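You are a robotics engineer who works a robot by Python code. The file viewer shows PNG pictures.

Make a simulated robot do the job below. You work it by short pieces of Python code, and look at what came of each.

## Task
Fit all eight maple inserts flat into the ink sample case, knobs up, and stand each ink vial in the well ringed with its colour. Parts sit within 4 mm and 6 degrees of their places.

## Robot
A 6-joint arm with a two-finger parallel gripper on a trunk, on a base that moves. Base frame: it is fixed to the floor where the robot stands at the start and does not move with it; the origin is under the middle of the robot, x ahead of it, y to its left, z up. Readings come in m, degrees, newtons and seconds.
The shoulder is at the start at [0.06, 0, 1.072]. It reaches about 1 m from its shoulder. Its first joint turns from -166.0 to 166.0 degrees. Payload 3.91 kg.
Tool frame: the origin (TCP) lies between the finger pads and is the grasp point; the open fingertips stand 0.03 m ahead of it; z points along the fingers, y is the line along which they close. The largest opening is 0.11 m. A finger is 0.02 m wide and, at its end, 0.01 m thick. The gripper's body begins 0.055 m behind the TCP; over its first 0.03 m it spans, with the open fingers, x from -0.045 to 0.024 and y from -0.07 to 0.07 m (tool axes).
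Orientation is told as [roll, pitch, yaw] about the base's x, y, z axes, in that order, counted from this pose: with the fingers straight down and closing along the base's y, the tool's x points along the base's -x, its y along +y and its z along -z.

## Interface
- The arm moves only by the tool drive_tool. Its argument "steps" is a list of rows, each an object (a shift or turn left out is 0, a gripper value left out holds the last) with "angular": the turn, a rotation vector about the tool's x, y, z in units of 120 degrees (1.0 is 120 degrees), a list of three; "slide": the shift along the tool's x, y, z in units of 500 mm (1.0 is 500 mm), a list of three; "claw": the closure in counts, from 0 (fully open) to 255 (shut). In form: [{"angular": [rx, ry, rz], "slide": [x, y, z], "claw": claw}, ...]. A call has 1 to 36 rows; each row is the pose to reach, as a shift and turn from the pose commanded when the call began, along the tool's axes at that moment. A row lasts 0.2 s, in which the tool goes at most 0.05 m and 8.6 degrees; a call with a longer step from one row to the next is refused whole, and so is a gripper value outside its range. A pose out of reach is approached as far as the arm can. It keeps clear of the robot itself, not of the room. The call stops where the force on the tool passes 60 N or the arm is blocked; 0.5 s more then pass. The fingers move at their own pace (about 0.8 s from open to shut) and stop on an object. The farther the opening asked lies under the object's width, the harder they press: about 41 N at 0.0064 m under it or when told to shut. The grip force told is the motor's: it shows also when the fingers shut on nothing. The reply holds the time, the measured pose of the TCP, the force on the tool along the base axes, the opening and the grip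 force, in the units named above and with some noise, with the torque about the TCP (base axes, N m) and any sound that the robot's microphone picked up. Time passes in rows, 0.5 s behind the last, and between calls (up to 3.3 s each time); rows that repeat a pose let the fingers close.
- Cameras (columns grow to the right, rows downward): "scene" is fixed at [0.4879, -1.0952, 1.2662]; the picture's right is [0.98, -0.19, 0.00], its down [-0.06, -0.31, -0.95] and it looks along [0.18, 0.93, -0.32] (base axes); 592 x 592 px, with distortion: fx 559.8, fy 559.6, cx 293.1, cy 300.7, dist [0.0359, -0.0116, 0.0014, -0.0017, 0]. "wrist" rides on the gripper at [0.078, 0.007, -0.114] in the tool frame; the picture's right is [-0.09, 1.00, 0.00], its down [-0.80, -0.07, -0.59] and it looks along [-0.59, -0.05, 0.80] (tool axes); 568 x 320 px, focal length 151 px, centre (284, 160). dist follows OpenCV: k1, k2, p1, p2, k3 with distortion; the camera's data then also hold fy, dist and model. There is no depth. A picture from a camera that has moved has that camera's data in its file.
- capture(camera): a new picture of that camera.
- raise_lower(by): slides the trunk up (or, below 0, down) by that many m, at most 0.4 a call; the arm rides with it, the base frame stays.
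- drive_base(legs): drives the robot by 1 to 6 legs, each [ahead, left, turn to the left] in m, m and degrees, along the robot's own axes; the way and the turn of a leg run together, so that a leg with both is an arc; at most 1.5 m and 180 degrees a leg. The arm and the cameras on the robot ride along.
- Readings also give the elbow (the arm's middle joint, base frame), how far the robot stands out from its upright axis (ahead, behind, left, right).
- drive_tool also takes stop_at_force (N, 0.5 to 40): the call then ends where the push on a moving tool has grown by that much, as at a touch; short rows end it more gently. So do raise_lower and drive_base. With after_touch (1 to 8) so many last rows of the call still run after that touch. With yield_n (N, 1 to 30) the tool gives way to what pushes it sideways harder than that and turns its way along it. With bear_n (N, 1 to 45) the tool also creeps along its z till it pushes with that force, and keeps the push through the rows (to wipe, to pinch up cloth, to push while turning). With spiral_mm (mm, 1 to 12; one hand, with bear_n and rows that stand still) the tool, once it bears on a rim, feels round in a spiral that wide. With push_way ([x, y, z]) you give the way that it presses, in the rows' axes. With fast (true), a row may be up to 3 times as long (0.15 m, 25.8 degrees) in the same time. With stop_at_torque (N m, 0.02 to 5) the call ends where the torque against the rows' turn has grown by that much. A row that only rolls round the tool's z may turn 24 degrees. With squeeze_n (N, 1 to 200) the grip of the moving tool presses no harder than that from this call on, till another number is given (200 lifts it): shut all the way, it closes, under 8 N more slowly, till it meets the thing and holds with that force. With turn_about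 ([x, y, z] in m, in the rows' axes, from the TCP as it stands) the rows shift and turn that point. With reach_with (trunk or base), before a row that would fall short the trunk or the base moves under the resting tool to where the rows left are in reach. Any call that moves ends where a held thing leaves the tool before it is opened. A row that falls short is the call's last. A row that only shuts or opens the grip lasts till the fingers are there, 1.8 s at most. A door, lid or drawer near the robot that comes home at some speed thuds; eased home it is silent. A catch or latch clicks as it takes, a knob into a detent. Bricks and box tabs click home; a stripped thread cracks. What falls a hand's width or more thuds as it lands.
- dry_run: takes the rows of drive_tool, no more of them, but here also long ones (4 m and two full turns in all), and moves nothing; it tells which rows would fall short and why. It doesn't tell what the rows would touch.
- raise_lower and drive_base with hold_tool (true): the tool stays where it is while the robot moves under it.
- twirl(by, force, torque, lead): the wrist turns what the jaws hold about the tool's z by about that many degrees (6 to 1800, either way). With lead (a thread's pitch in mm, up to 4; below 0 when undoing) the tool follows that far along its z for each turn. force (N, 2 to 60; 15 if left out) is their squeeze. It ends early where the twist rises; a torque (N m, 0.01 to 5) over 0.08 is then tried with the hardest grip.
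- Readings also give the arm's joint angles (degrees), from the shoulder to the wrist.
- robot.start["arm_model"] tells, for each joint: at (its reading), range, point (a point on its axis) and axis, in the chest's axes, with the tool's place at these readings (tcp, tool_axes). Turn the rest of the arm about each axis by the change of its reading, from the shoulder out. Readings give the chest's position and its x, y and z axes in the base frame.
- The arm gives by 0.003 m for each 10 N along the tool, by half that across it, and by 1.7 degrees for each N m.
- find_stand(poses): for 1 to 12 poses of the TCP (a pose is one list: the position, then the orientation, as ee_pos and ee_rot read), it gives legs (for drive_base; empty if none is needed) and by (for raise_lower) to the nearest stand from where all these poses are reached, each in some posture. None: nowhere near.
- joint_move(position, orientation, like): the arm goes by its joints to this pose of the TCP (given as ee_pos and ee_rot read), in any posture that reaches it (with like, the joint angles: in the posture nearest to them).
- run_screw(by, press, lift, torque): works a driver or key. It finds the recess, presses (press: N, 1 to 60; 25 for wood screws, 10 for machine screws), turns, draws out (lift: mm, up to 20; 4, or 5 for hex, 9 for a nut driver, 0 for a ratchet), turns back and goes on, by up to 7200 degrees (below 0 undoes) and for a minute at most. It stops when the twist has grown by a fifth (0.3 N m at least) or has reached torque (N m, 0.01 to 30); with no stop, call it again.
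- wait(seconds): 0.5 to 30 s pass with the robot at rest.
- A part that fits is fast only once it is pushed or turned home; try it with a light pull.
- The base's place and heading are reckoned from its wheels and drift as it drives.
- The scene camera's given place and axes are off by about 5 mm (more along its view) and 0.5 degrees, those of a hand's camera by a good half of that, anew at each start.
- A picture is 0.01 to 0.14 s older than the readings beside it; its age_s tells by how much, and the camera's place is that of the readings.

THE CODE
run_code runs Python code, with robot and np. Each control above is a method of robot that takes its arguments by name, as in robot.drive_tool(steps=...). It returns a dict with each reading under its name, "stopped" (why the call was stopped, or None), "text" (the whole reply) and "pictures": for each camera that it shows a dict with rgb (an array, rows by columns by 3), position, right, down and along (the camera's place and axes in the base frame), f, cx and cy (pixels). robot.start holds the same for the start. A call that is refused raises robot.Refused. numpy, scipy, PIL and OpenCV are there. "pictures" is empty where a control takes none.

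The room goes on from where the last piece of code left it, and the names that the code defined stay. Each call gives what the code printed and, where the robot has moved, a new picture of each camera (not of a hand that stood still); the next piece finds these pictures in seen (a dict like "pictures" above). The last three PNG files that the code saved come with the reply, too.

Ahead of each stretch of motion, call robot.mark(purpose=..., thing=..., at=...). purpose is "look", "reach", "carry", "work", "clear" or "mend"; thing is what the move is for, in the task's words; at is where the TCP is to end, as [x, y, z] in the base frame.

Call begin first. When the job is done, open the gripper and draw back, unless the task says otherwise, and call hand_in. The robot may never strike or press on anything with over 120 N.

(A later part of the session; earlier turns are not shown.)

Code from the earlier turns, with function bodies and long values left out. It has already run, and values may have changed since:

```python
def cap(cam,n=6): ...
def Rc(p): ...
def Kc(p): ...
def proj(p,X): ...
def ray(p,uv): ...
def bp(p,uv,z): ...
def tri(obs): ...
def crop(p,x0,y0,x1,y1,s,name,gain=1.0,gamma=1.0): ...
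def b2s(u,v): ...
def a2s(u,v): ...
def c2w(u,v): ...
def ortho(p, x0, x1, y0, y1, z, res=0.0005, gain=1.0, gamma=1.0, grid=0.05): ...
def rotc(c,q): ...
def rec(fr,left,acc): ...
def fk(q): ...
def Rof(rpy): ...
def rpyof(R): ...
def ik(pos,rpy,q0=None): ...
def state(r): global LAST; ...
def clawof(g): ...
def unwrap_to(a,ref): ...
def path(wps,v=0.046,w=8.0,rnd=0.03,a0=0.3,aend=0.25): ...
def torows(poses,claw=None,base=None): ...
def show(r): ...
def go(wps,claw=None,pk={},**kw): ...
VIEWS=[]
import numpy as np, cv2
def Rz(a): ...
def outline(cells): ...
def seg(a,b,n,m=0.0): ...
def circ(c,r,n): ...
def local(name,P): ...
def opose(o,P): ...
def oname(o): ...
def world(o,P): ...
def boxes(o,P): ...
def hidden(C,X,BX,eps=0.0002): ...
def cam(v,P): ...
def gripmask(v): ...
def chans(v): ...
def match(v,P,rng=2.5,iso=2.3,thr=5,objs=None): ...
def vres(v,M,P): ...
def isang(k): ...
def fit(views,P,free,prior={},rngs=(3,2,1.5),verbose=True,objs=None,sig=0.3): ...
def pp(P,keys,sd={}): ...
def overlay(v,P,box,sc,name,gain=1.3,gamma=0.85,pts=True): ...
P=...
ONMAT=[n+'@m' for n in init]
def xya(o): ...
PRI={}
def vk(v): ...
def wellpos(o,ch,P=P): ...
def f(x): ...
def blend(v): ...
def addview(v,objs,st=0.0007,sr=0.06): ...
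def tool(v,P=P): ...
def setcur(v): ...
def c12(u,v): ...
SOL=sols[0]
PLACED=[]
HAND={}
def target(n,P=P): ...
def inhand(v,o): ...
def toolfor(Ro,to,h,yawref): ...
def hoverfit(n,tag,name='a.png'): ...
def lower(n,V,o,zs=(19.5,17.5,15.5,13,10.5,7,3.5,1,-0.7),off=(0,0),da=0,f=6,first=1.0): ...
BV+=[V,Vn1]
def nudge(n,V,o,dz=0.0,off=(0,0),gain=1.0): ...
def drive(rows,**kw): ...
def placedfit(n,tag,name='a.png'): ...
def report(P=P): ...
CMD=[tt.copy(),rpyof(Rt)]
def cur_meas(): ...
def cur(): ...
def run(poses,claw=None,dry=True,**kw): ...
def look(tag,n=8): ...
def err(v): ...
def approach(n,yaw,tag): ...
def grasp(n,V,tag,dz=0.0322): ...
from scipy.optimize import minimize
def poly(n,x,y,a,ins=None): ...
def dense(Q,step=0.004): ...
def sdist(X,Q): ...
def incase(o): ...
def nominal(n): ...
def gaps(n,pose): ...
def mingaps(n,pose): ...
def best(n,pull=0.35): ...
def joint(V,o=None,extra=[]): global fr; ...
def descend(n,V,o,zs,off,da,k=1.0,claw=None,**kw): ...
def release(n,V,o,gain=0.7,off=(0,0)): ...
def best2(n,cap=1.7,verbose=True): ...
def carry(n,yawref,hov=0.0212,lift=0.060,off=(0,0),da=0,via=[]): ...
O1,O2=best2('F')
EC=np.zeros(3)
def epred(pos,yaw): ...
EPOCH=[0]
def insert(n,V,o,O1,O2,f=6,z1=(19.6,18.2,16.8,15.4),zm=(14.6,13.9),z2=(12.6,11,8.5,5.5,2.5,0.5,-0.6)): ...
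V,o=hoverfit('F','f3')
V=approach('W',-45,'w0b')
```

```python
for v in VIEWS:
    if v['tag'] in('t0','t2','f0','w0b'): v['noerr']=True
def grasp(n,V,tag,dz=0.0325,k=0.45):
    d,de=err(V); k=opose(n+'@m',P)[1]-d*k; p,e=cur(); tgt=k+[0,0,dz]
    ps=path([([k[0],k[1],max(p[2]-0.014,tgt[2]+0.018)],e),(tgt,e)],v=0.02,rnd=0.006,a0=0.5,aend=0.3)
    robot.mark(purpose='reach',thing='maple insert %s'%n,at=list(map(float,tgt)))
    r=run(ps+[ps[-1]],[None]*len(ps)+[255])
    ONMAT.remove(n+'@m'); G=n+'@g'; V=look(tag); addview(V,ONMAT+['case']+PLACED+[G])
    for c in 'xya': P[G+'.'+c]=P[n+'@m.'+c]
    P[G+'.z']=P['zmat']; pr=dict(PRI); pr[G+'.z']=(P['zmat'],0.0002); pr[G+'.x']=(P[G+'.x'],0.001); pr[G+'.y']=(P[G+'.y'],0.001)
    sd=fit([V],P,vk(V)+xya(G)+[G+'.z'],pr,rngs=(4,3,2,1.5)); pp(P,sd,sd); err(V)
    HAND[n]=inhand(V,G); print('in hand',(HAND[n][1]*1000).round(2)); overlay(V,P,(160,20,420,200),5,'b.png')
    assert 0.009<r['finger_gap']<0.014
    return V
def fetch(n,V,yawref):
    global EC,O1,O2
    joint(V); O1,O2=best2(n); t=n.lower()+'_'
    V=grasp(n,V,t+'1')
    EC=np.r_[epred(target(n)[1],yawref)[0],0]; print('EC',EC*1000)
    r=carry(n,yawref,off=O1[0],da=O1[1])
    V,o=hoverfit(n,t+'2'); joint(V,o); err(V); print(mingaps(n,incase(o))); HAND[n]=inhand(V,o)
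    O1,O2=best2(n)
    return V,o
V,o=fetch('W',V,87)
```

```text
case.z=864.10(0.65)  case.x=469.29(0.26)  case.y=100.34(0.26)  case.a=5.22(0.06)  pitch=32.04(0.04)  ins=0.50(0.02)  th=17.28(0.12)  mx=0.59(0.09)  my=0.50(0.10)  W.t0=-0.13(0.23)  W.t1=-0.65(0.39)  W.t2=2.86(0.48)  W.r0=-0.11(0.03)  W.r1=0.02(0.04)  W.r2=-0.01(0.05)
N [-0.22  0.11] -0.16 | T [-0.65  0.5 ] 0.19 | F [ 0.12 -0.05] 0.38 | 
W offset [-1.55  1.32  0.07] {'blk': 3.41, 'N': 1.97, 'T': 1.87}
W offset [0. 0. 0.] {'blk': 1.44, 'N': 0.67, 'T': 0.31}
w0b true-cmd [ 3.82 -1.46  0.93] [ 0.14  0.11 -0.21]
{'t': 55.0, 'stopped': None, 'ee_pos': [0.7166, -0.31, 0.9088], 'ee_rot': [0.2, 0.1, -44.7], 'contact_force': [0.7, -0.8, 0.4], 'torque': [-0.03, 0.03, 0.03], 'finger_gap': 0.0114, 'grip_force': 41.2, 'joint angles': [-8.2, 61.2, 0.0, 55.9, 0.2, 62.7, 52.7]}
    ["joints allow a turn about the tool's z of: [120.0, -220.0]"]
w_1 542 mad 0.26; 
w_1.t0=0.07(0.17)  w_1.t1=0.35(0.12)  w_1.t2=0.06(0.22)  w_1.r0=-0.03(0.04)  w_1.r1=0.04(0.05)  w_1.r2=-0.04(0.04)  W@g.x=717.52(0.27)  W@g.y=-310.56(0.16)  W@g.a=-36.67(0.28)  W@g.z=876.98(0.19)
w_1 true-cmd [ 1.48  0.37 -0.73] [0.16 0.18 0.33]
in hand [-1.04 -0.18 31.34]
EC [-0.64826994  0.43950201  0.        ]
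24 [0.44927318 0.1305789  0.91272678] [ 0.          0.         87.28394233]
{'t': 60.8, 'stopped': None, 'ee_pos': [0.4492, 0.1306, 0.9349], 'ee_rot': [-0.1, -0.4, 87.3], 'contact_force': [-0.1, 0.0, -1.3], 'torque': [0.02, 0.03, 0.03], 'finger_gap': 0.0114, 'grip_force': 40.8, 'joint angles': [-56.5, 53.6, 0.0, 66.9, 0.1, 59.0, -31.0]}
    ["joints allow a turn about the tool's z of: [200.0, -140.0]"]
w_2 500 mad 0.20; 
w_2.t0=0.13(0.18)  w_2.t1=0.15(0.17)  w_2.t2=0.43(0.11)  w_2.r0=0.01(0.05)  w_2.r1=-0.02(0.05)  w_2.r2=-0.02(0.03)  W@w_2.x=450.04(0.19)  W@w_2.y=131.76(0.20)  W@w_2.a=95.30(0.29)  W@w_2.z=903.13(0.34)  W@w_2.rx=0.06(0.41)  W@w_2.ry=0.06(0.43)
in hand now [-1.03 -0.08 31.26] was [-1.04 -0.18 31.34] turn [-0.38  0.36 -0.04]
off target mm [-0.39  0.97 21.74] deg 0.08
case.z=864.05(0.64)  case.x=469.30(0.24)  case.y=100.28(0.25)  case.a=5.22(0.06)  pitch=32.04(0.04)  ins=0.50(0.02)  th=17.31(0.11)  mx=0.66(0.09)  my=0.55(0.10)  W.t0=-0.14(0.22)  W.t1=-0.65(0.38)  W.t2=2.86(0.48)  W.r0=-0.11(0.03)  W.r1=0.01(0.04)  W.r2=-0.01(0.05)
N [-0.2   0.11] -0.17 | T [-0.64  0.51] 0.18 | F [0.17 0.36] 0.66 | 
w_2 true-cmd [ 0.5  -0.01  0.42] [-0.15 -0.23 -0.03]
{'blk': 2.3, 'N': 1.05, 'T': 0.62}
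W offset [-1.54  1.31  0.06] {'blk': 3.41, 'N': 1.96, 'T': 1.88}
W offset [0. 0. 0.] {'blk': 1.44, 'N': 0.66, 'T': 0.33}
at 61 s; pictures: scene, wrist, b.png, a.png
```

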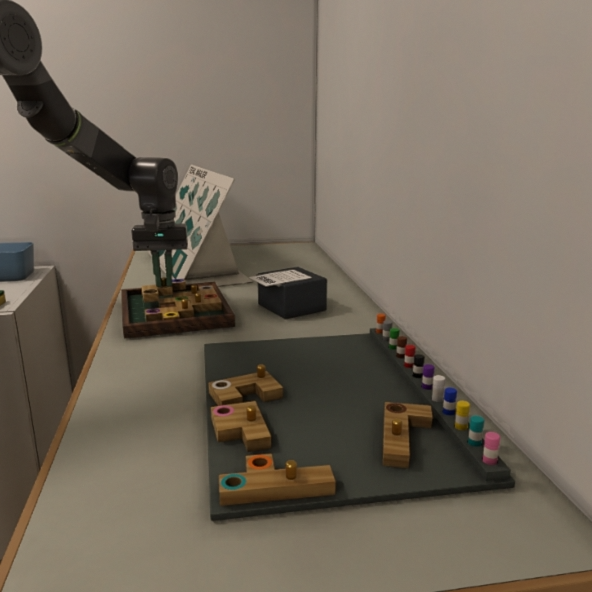

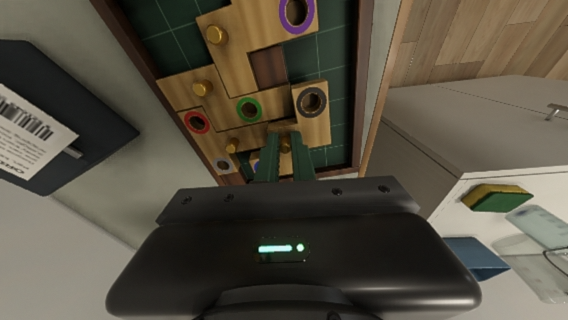

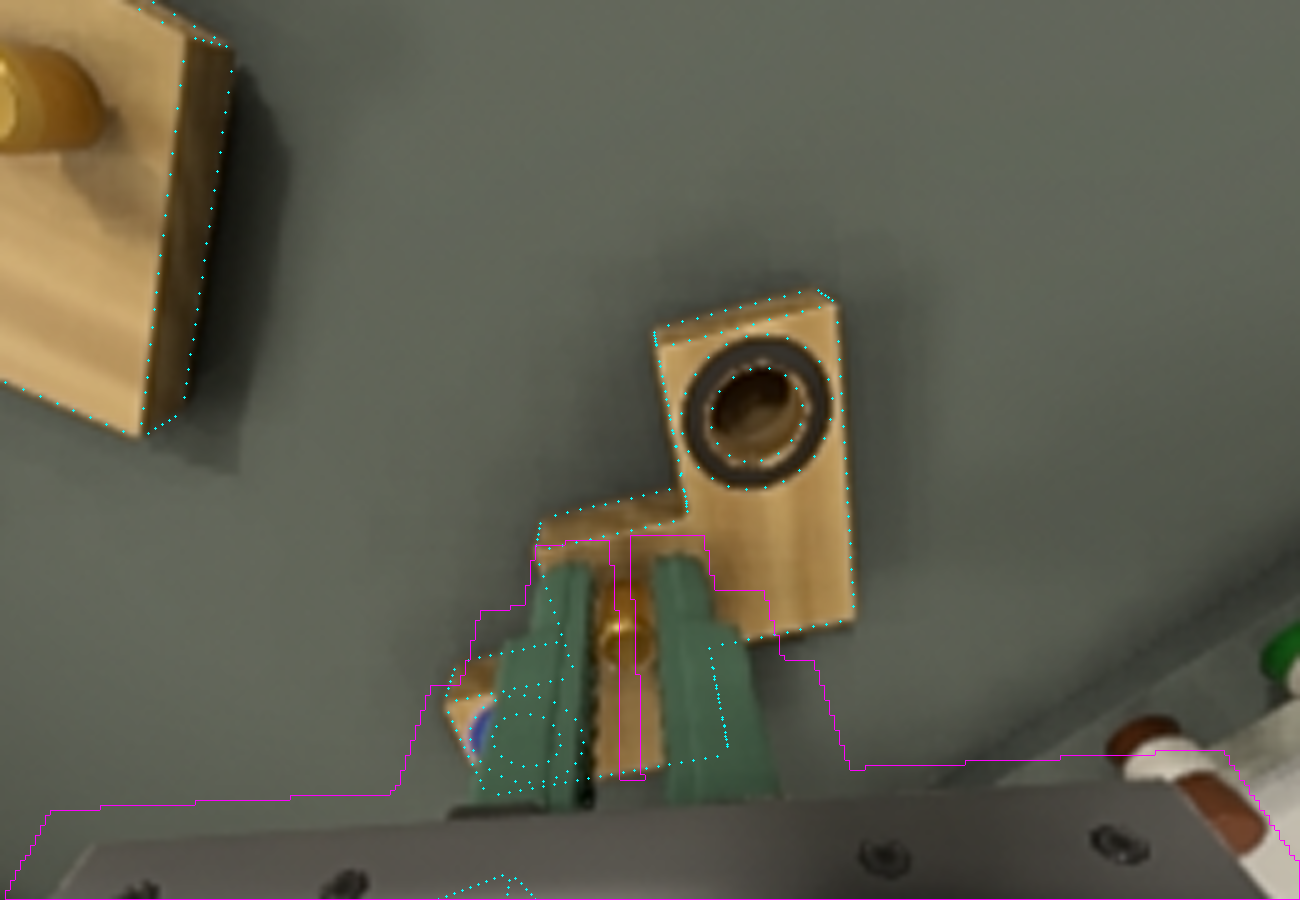

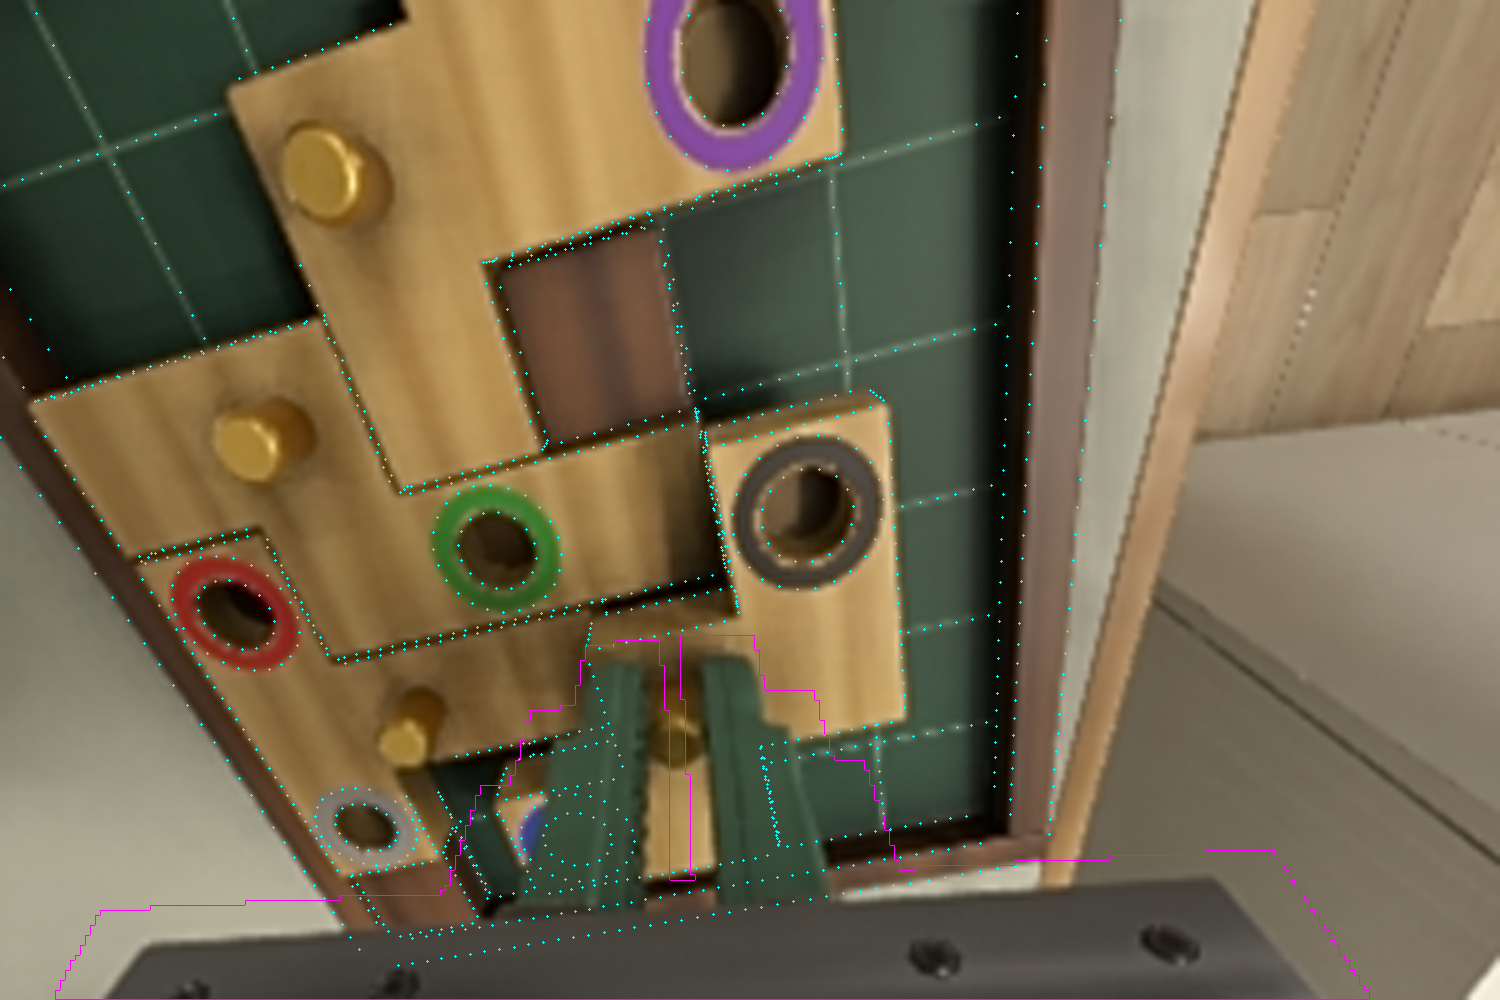

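```python
O2=(np.array([0.0002,-0.0002]),0.0)
r=insert('W',V,o,O1,O2,z1=(19.8,17.8,15.6),zm=(14,12.6),z2=(10,6.5,3,0.5,-0.7))
V,o=hoverfit('W','w_3'); err(V); print(mingaps('W',incase(o)))
```

```text
w_2 true-cmd [ 0.5  -0.01  0.42] [-0.15 -0.23 -0.03]
steady miss [-0.07  0.2 ] 0.13
step [-7.2e-01  2.0e-02 -2.2e+01] [  1.13  -1.34 -22.  ] [ 0.    0.   -0.26]
{'t': 63.1, 'stopped': None, 'ee_pos': [0.4497, 0.129, 0.912], 'ee_rot': [0.0, -0.4, 87.3], 'contact_force': [-0.3, 0.0, 0.4], 'torque': [-0.02, 0.04, 0.01], 'finger_gap': 0.0114, 'grip_force': 40.9, 'joint angles': [-56.3, 55.5, 0.0, 67.5, 0.1, 56.6, -31.2]}
    ["joints allow a turn about the tool's z of: [200.0, -140.0]"]
w_3 418 mad 0.30; 
w_3.t0=0.67(0.16)  w_3.t1=-0.17(0.15)  w_3.t2=-0.11(0.10)  w_3.r0=-0.05(0.05)  w_3.r1=-0.04(0.05)  w_3.r2=-0.03(0.03)  W@w_3.x=450.35(0.22)  W@w_3.y=129.75(0.24)  W@w_3.a=95.27(0.35)  W@w_3.z=880.89(0.35)  W@w_3.rx=-0.01(0.43)  W@w_3.ry=0.03(0.44)
in hand now [-1.060e+00 -1.000e-02  3.108e+01] was [-0.97 -0.16 31.  ] turn [ 0.06 -0.    0.1 ]
off target mm [-0.08 -0.98 -0.47] deg 0.04
w_3 true-cmd [-0.15 -0.66  0.74] [-0.06 -0.22  0.27]
{'blk': 1.16, 'N': -0.31, 'T': -0.39}
at 63 s; pictures: scene, wrist, a.png
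```

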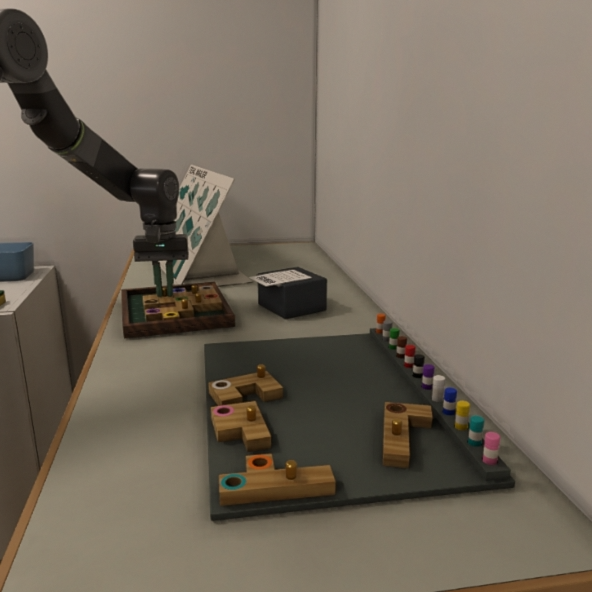

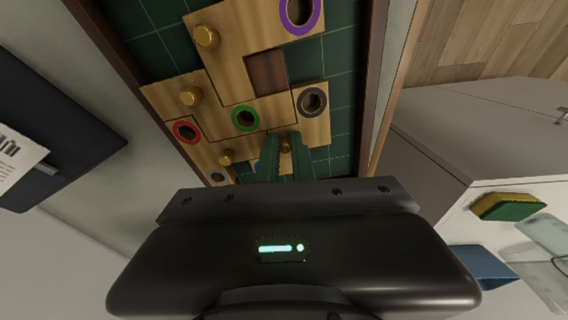

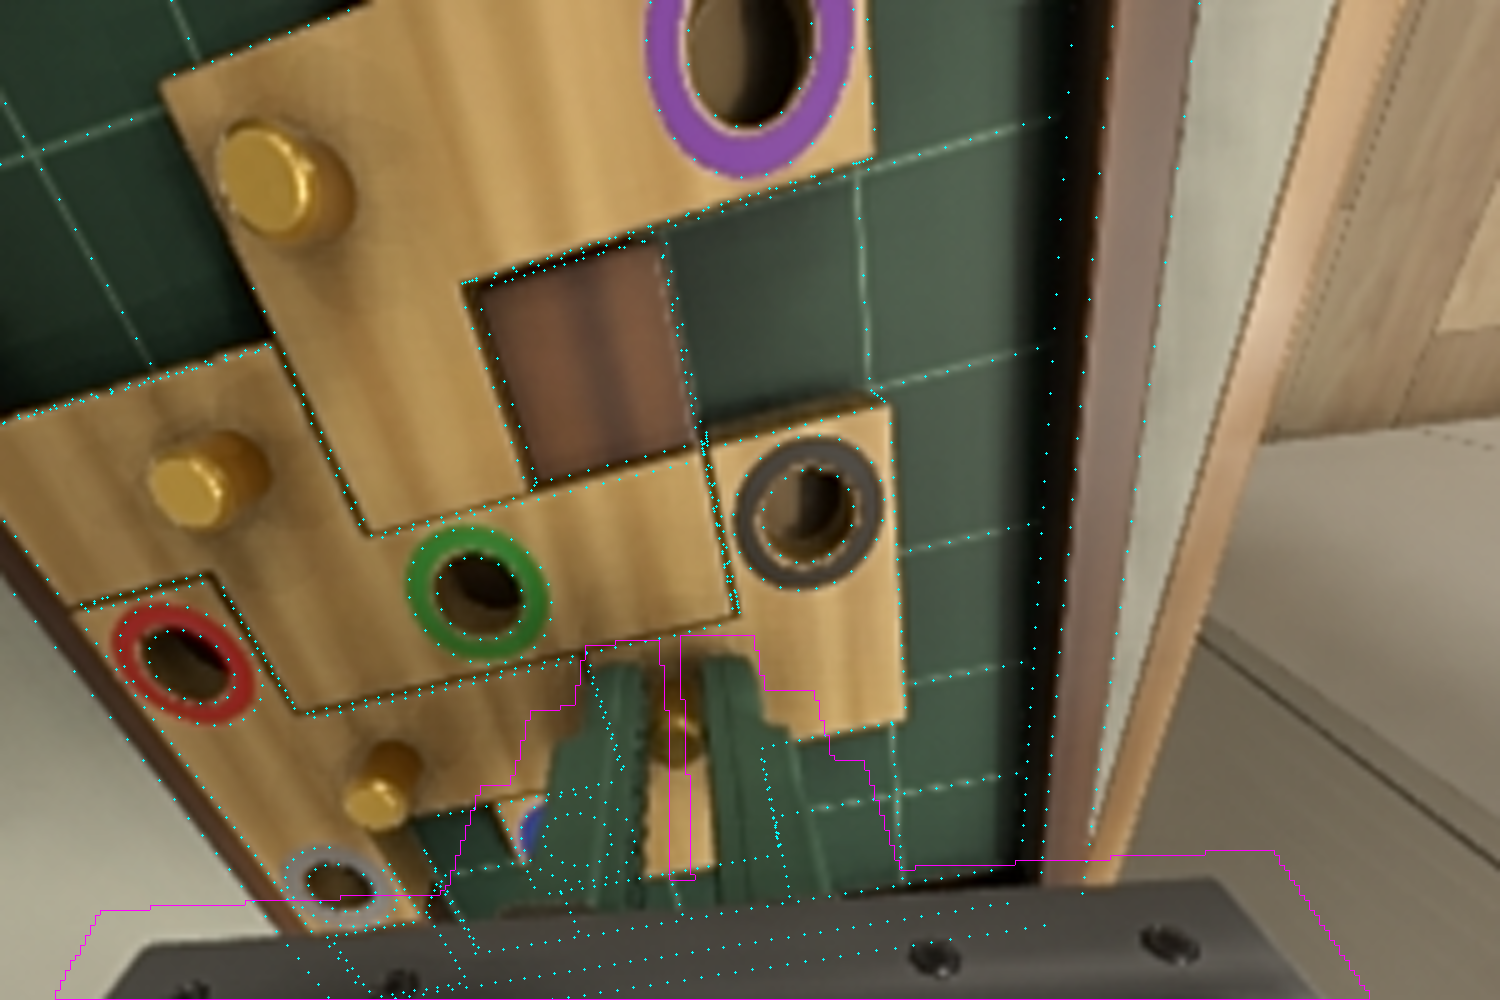

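```python
VER=[0]
def renew(st=0.0006,sa=0.3):
    """placed inserts may have been pushed: give them fresh poses"""
    VER[0]+=1
    for i,o in enumerate(PLACED):
        c='%s@c%d'%(oname(o),VER[0])
        for k in 'xya': P[c+'.'+k]=P[o+'.'+k]; PRI[c+'.'+k]=(P[o+'.'+k],sa if k=='a' else st)
        PLACED[i]=c
    return sum([xya(o) for o in PLACED],[])
def release(n,V,o,gain=0.0,off=(0,0),moved=True):
    d=(target(n)[1]+np.r_[off,0]-opose(o,P)[1])*gain; d[2]=0
    p,e=cur()
    robot.mark(purpose='clear',thing='maple insert %s'%n,at=list(map(float,p+[0,0,0.05])))
    pre=[(p+d,e)] if np.linalg.norm(d)>0.00025 else []
    if not pre: d=d*0
    r=run(pre+[(p+d,e)],[None]*len(pre)+[clawof(0.034)],dry=False)
    ex=renew() if moved else []
    c=n+'@c'; PLACED.append(c); P[c+'.x'],P[c+'.y']=map(float,(opose(o,P)[1]+d)[:2]); P[c+'.a']=P['case.a']+90*SOL[n][0]+((P[o+'.a']-P['case.a']-90*SOL[n][0]+180)%360-180)
    PRI[c+'.a']=(P[c+'.a'],0.3); PRI[c+'.x']=(P[c+'.x'],0.0008); PRI[c+'.y']=(P[c+'.y'],0.0008)
    V2=look(n.lower()+'_r'); addview(V2,['case']+PLACED)
    fit([V2],P,vk(V2),{k:(0,0.0015 if '.t' in k else 0.1) for k in vk(V2)},rngs=(3,2),verbose=False)
    fit([V2],P,vk(V2)+ex+xya(c),PRI,rngs=(2,1.5),verbose=False)
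    joint(V2,None,ex+xya(c)); err(V2); overlay(V2,P,(150,0,450,200),5,'c.png'); return V2
V=release('W',V,o,gain=0.7)
def approach(n,yaw,tag):
    k=opose(n+'@m',P)[1]; p,e=cur(); h=np.array([k[0],k[1],k[2]+0.064]); zc=0.965
    h[:2]-=epred(h,yaw)[0]
    robot.mark(purpose='reach',thing='maple insert %s'%n,at=list(map(float,k+[0,0,0.0325])))
    d=(h-p)[:2]; d/=np.linalg.norm(d)
    r=go([([p[0],p[1],zc],[0,0,e[2]]),([h[0]-0.03*d[0],h[1]-0.03*d[1],zc],[0,0,yaw]),(h,[0,0,yaw])],claw=clawof(0.034),pk=dict(rnd=0.025,a0=0.3,aend=0.2))
    V=look(tag); V['noerr']=True; addview(V,ONMAT+['case']+PLACED)
    fit([V],P,vk(V),{k:(0,0.0015 if '.t' in k else 0.1) for k in vk(V)},rngs=(4,3,2),verbose=False)
    sd=fit([V],P,vk(V)+xya(n+'@m'),PRI,rngs=(2,1.5)); pp(P,sd,sd); err(V); overlay(V,P,(80,0,480,200),4,'a.png'); return V
V=approach('P',90,'p_0')
```

```text
{'t': 63.9, 'stopped': None, 'ee_pos': [0.4496, 0.1294, 0.9126], 'ee_rot': [0.0, -0.3, 87.3], 'contact_force': [0.3, 0.4, -0.2], 'torque': [0.0, 0.0, -0.02], 'finger_gap': 0.0342, 'grip_force': 0.1, 'joint angles': [-56.4, 55.7, 0.0, 67.2, 0.1, 56.9, -31.1]}
    ["joints allow a turn about the tool's z of: [200.0, -140.0]"]
case.z=864.02(0.64)  case.x=469.05(0.20)  case.y=100.31(0.20)  case.a=5.26(0.05)  pitch=32.04(0.04)  ins=0.50(0.02)  th=17.28(0.10)  mx=0.70(0.08)  my=0.59(0.09)  W.t0=-0.15(0.20)  W.t1=-0.68(0.38)  W.t2=2.84(0.47)  W.r0=-0.10(0.03)  W.r1=0.02(0.04)  W.r2=-0.04(0.05)
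N [ 0.32 -0.46] -0.02 | T [ 0.43 -0.27] 0.26 | F [0.27 0.47] 0.73 | W [ 0.55 -0.1 ] -0.22 | 
w_r true-cmd [-0.21  0.08  0.47] [-0.04 -0.19  0.26]
{'t': 68.5, 'stopped': None, 'ee_pos': [0.5694, -0.4249, 0.9399], 'ee_rot': [-0.1, -0.3, 89.8], 'contact_force': [0.6, 0.2, 0.7], 'torque': [-0.02, -0.03, -0.01], 'finger_gap': 0.0342, 'grip_force': 0.0, 'joint angles': [2.6, 44.3, 0.0, 85.3, 0.4, 50.2, -92.7]}
    ["joints allow a turn about the tool's z of: [260.0, -80.0]"]
p_0 339 mad 0.23; 
p_0.t0=0.09(0.19)  p_0.t1=-0.95(0.24)  p_0.t2=0.04(0.20)  p_0.r0=-0.07(0.05)  p_0.r1=-0.01(0.05)  p_0.r2=0.06(0.04)  P@m.x=568.30(0.17)  P@m.y=-423.99(0.22)  P@m.a=4.01(0.21)
p_0 true-cmd [ 0.74 -1.15 -0.87] [-0.12 -0.3  -0.3 ]
at 69 s; pictures: scene, wrist, c.png, a.png
```

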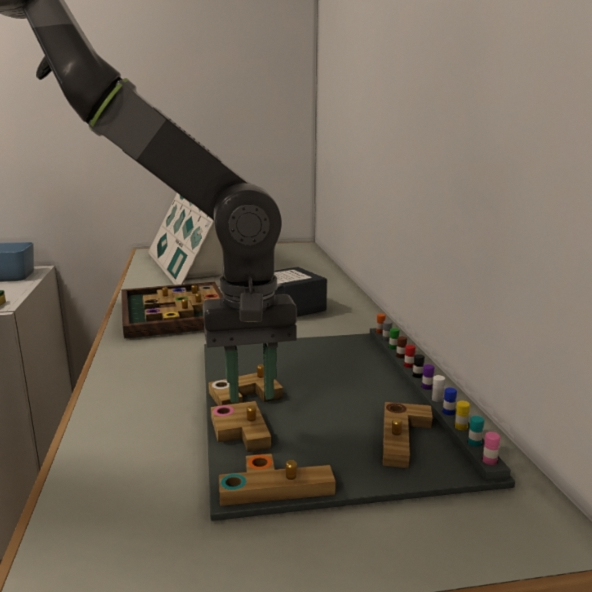

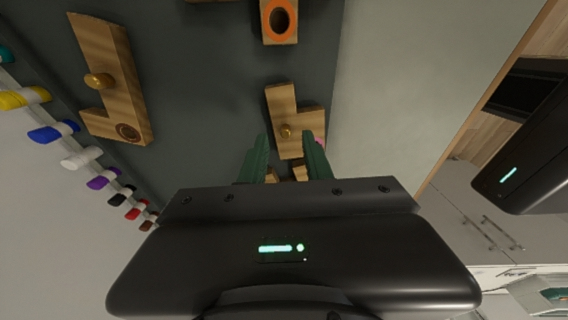

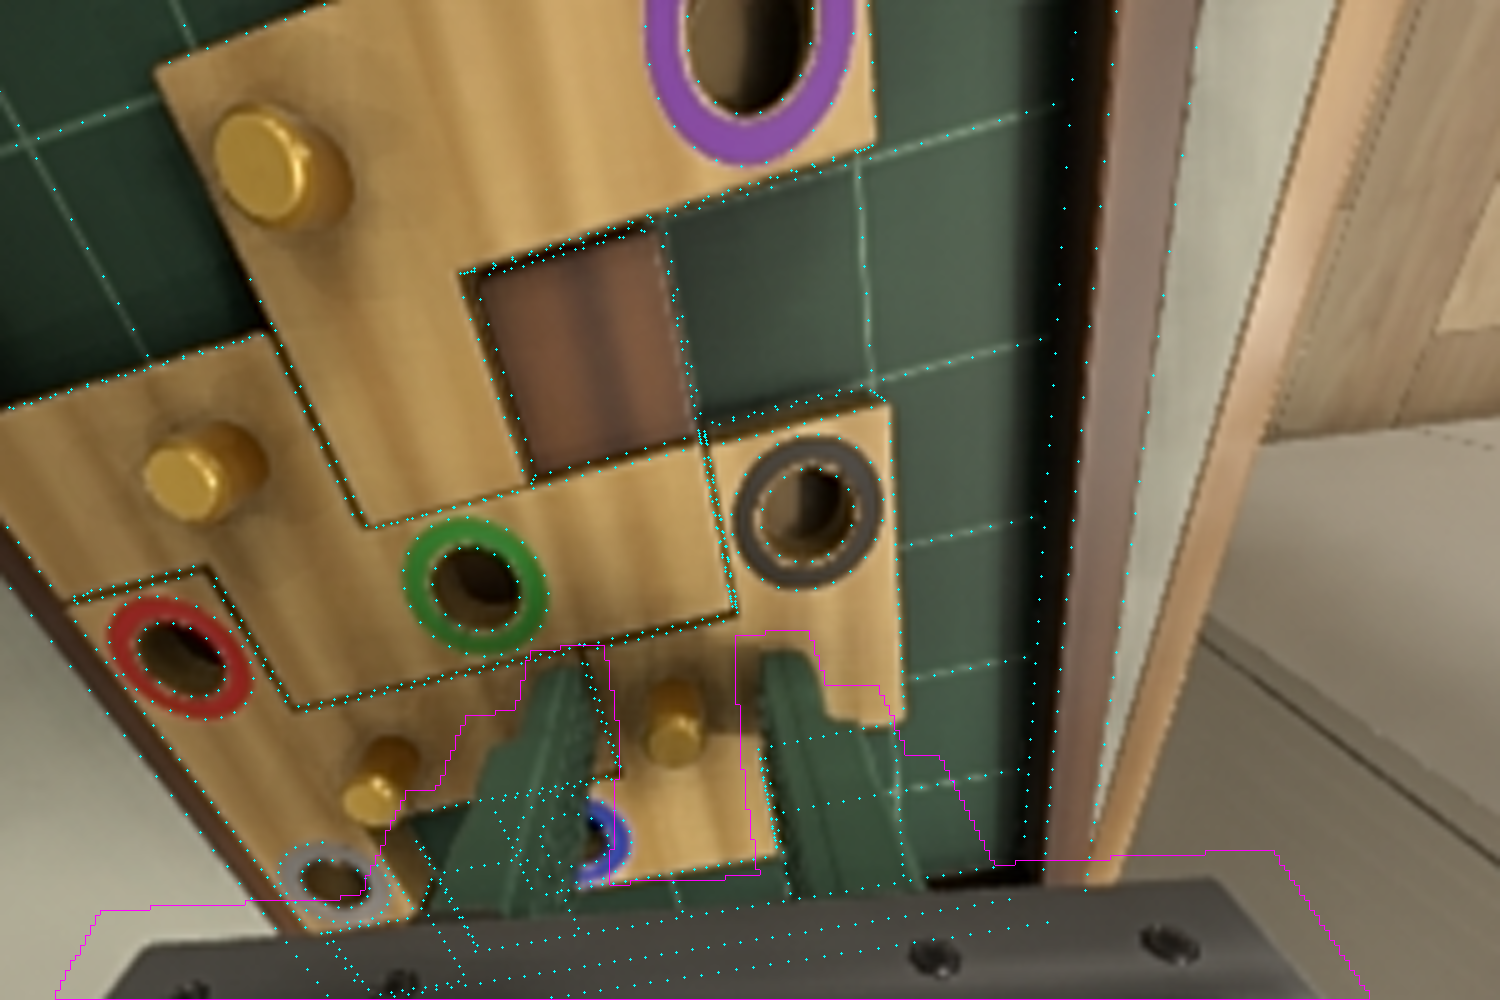

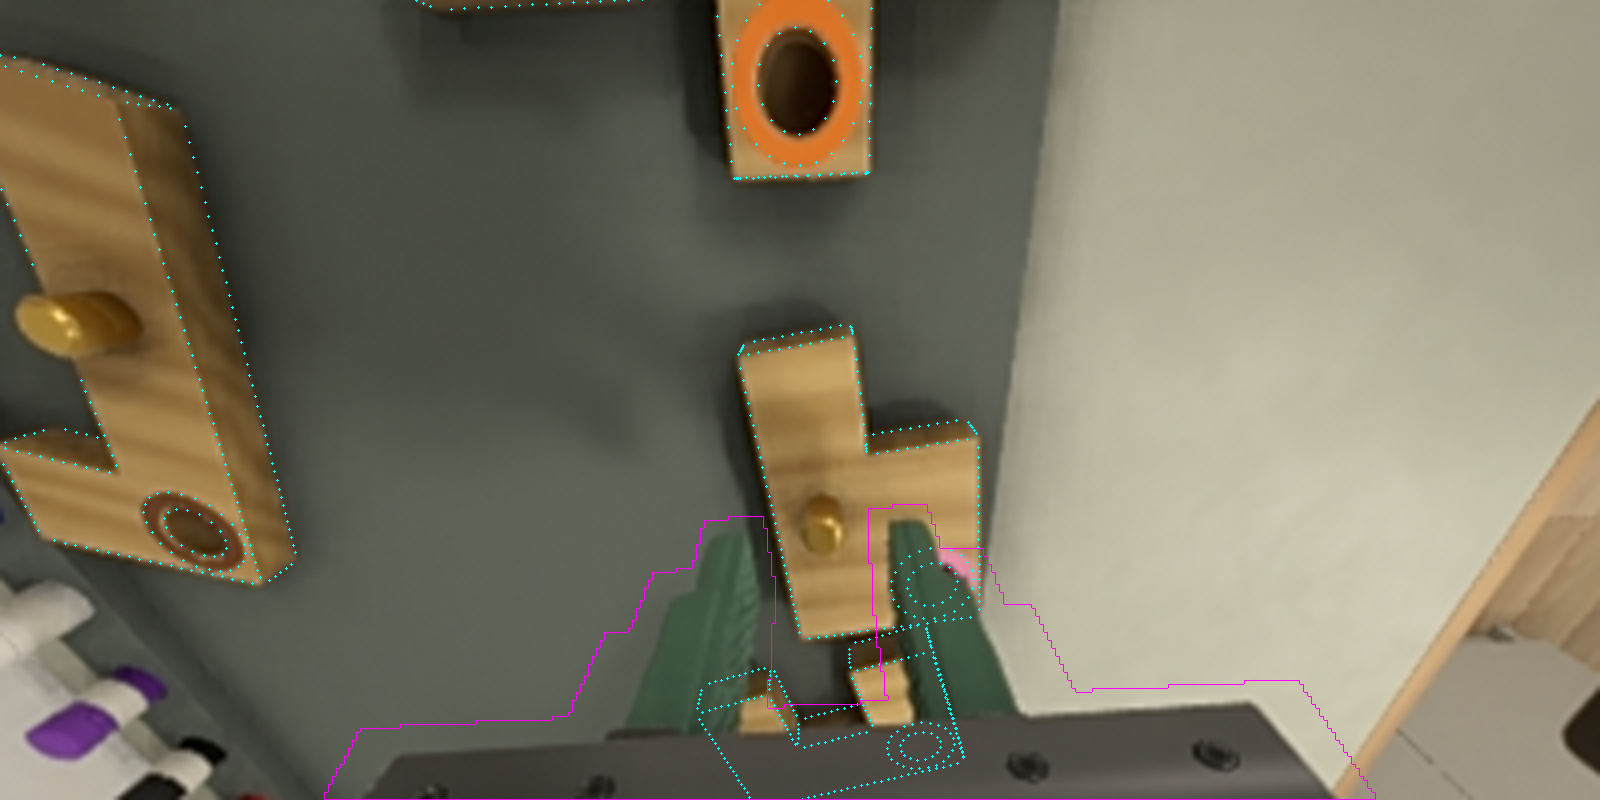

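```python
V,o=fetch('P',V,1)
```

```text
case.z=864.14(0.63)  case.x=469.04(0.19)  case.y=100.29(0.20)  case.a=5.27(0.05)  pitch=32.02(0.04)  ins=0.50(0.02)  th=17.25(0.10)  mx=0.71(0.08)  my=0.59(0.09)  W.t0=-0.13(0.20)  W.t1=-0.70(0.37)  W.t2=2.81(0.47)  W.r0=-0.10(0.03)  W.r1=0.03(0.04)  W.r2=-0.05(0.04)
N [ 0.32 -0.46] -0.01 | T [ 0.44 -0.26] 0.25 | F [0.27 0.47] 0.72 | W [ 0.56 -0.1 ] -0.24 | 
P offset [ 1.59 -1.43 -0.02] {'wall': -0.56, 'N': 1.97, 'F': 1.76}
P offset [-0.2  0.2 -0. ] {'wall': 1.25, 'N': 0.33, 'F': -0.02}
p_0 true-cmd [ 0.62 -0.96 -0.89] [-0.13 -0.33 -0.28]
{'t': 70.4, 'stopped': None, 'ee_pos': [0.5684, -0.4237, 0.911], 'ee_rot': [-0.1, -0.3, 90.3], 'contact_force': [0.8, -0.9, 0.1], 'torque': [0.02, -0.02, 0.03], 'finger_gap': 0.0115, 'grip_force': 41.5, 'joint angles': [2.4, 47.4, 0.0, 86.0, 0.5, 46.5, -93.2]}
    ["joints allow a turn about the tool's z of: [260.0, -80.0]"]
p_1 303 mad 0.20; 
p_1.t0=-0.24(0.16)  p_1.t1=-0.58(0.21)  p_1.t2=-0.06(0.18)  p_1.r0=-0.02(0.05)  p_1.r1=-0.01(0.05)  p_1.r2=-0.01(0.04)  P@g.x=568.38(0.17)  P@g.y=-424.01(0.21)  P@g.a=4.43(0.21)  P@g.z=877.12(0.19)
p_1 true-cmd [ 0.6  -0.85  0.03] [-0.02 -0.33  0.31]
in hand [-0.12  0.07 32.91]
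EC [0.25797521 0.10201107 0.        ]
19 [0.52685606 0.0076103  0.91429722] [0.         0.         1.12789164]
{'t': 75.1, 'stopped': None, 'ee_pos': [0.5264, 0.0076, 0.9357], 'ee_rot': [0.0, 0.0, 1.1], 'contact_force': [-0.4, 0.1, -0.4], 'torque': [-0.03, -0.01, 0.01], 'finger_gap': 0.0115, 'grip_force': 40.9, 'joint angles': [-43.1, 50.7, 0.0, 72.8, 0.0, 56.3, 41.8]}
    ["joints allow a turn about the tool's z of: [130.0, -210.0]"]
p_2 508 mad 0.23; 
p_2.t0=-0.23(0.16)  p_2.t1=-0.32(0.14)  p_2.t2=-0.22(0.15)  p_2.r0=-0.05(0.04)  p_2.r1=-0.01(0.05)  p_2.r2=-0.09(0.03)  P@p_2.x=526.91(0.21)  P@p_2.y=7.45(0.16)  P@p_2.a=-84.66(0.27)  P@p_2.z=902.77(0.34)  P@p_2.rx=-0.07(0.45)  P@p_2.ry=0.11(0.44)
in hand now [-1.00e-02 -7.00e-02  3.29e+01] was [-0.12  0.07 32.91] turn [ 0.03 -0.27 -0.02]
off target mm [ 1.21 -1.6  21.38] deg 0.07
case.z=864.18(0.63)  case.x=469.05(0.19)  case.y=100.33(0.19)  case.a=5.26(0.05)  pitch=32.02(0.04)  ins=0.50(0.02)  th=17.20(0.10)  mx=0.69(0.08)  my=0.61(0.09)  W.t0=-0.14(0.19)  W.t1=-0.70(0.37)  W.t2=2.81(0.47)  W.r0=-0.10(0.03)  W.r1=0.02(0.03)  W.r2=-0.04(0.04)
N [ 0.43 -0.48] 0.06 | T [ 0.28 -0.38] 0.50 | F [0.34 0.44] 0.73 | W [ 0.59 -0.06] -0.17 | 
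p_2 true-cmd [ 0.14 -0.01  0.13] [-0.05  0.06  0.1 ]
{'wall': -0.78, 'N': 2.2, 'F': 1.3}
P offset [ 1.66 -1.46 -0.01] {'wall': -0.62, 'N': 1.96, 'F': 1.75}
P offset [-0.2  0.2 -0. ] {'wall': 1.25, 'N': 0.3, 'F': -0.1}
at 75 s; pictures: scene, wrist, b.png, a.png
```

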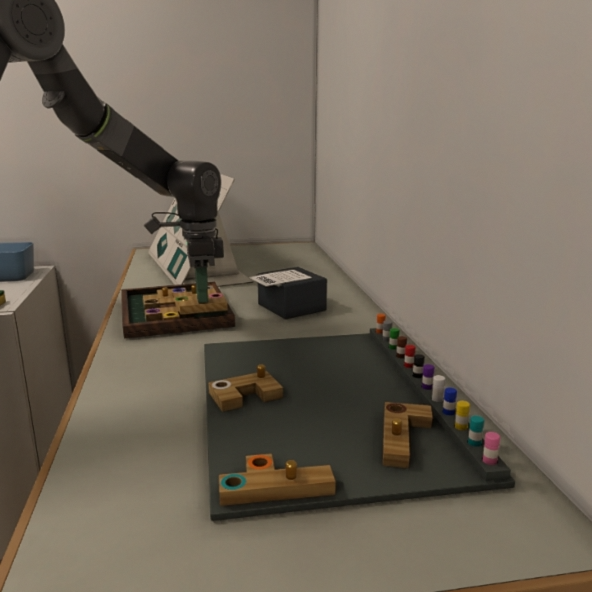

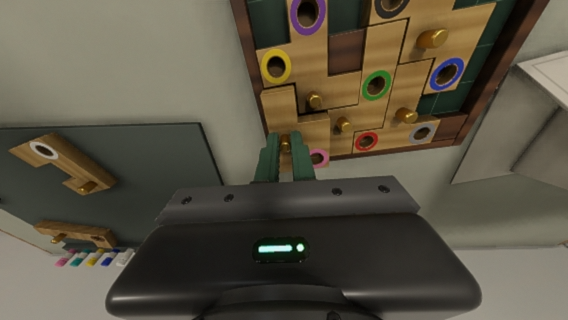

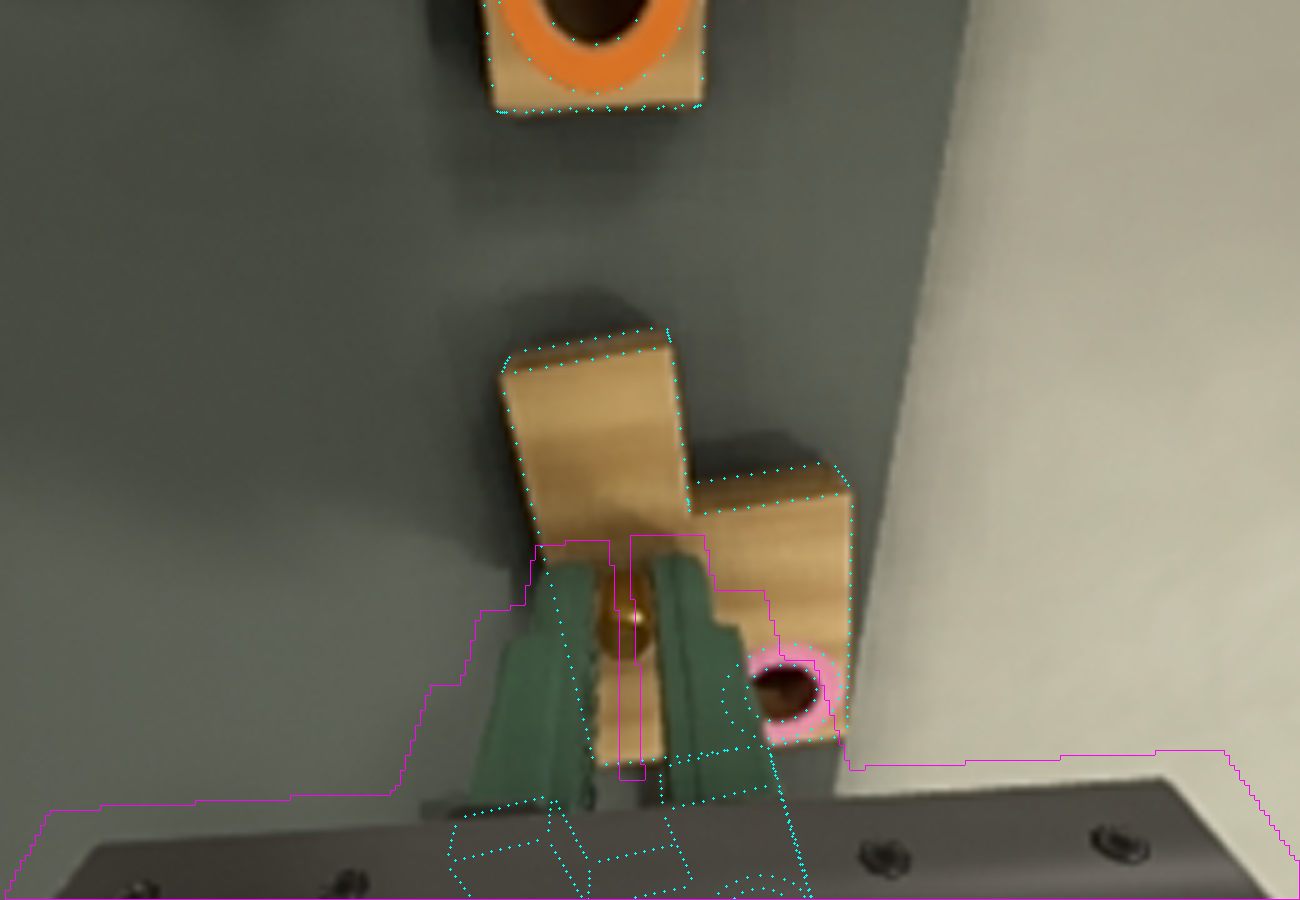

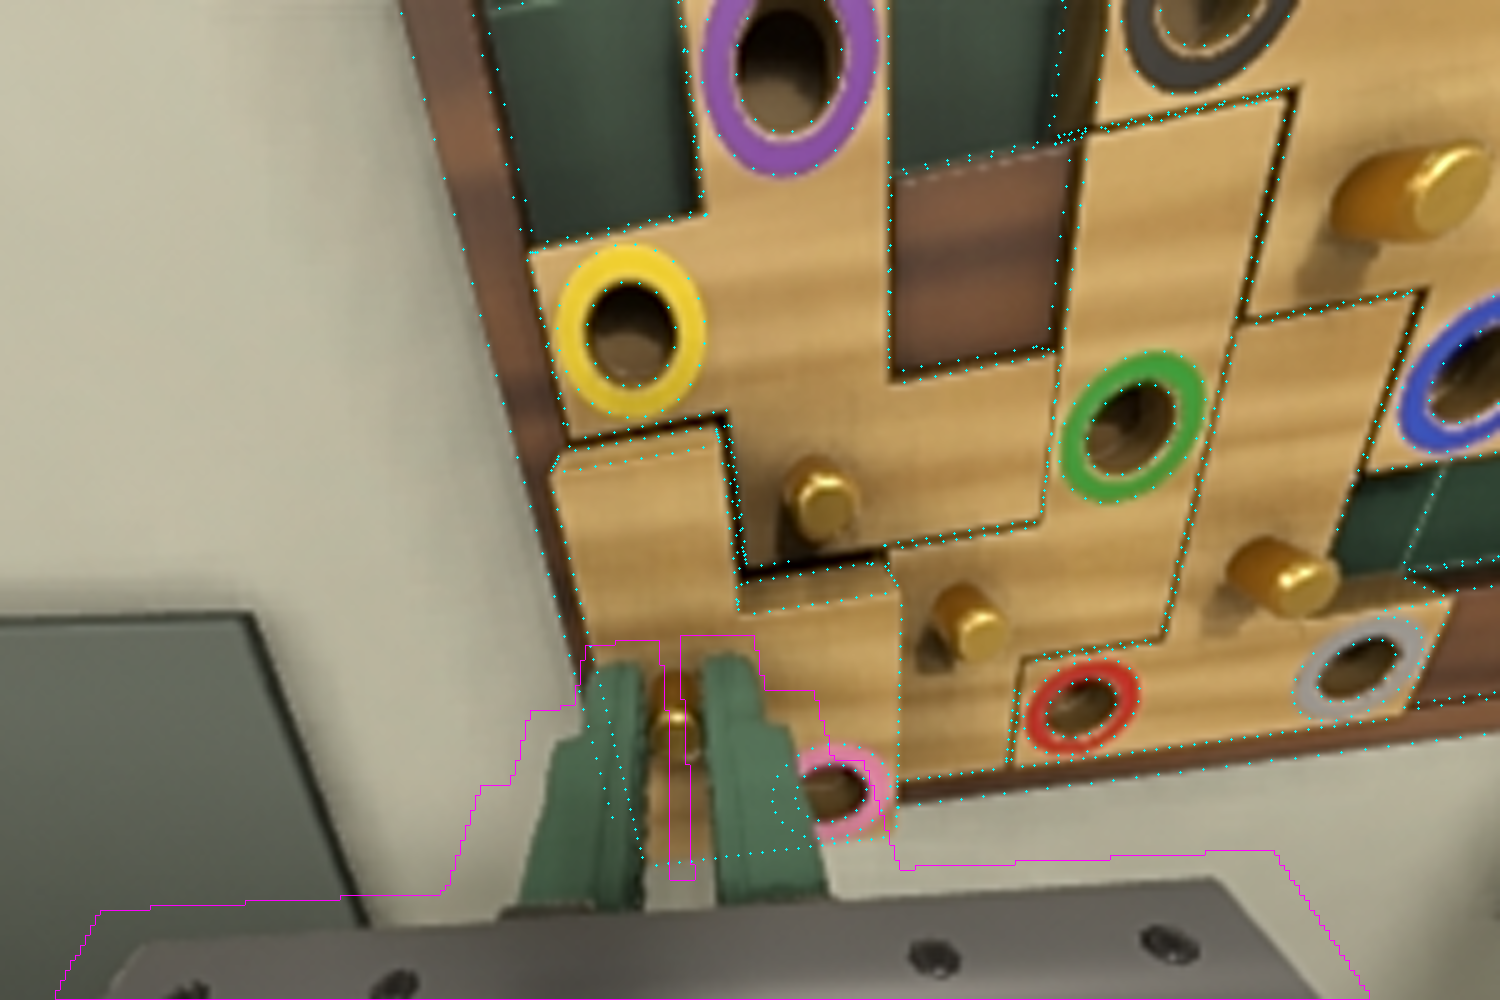

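```python
O1=(O1[0]*0.85,0.0); O2=(np.array([-0.0001,0.0001]),0.0)
r=insert('P',V,o,O1,O2,z1=(19.6,17.6,15.8),zm=(14.8,14.0),z2=(12.8,11,8,4.5,1.5,-0.7))
V,o=hoverfit('P','p_3'); err(V); print(mingaps('P',incase(o)))
```

```text
p_2 true-cmd [ 0.14 -0.01  0.13] [-0.05  0.06  0.1 ]
steady miss [0.21 0.06] 0.17
step [  0.11   0.43 -21.23] [ -1.51   1.64 -21.23] [ 0.    0.   -0.19]
{'t': 77.6, 'stopped': None, 'ee_pos': [0.526, 0.0094, 0.914], 'ee_rot': [0.0, 0.0, 1.1], 'contact_force': [1.0, -0.6, 0.4], 'torque': [-0.03, -0.01, -0.01], 'finger_gap': 0.0115, 'grip_force': 41.2, 'joint angles': [-43.3, 52.7, 0.0, 73.3, -0.1, 53.8, 42.0]}
    ["joints allow a turn about the tool's z of: [130.0, -210.0]"]
p_3 445 mad 0.25; 
p_3.t0=0.24(0.16)  p_3.t1=0.08(0.13)  p_3.t2=-0.69(0.13)  p_3.r0=-0.01(0.04)  p_3.r1=-0.04(0.05)  p_3.r2=0.05(0.04)  P@p_3.x=526.10(0.88)  P@p_3.y=9.03(1.34)  P@p_3.a=-84.87(1.59)  P@p_3.z=880.53(0.40)  P@p_3.rx=0.00(0.50)  P@p_3.ry=0.00(0.50)
in hand now [-0.33  0.18 33.06] was [-0.07 -0.1  33.02] turn [ 0.07 -0.03  0.27]
off target mm [ 0.41 -0.05 -0.85] deg -0.13
p_3 true-cmd [ 0.48 -0.42  0.01] [0.02 0.09 0.31]
{'wall': 0.54, 'N': 0.56, 'F': 0.47}
at 78 s; pictures: scene, wrist, a.png
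```

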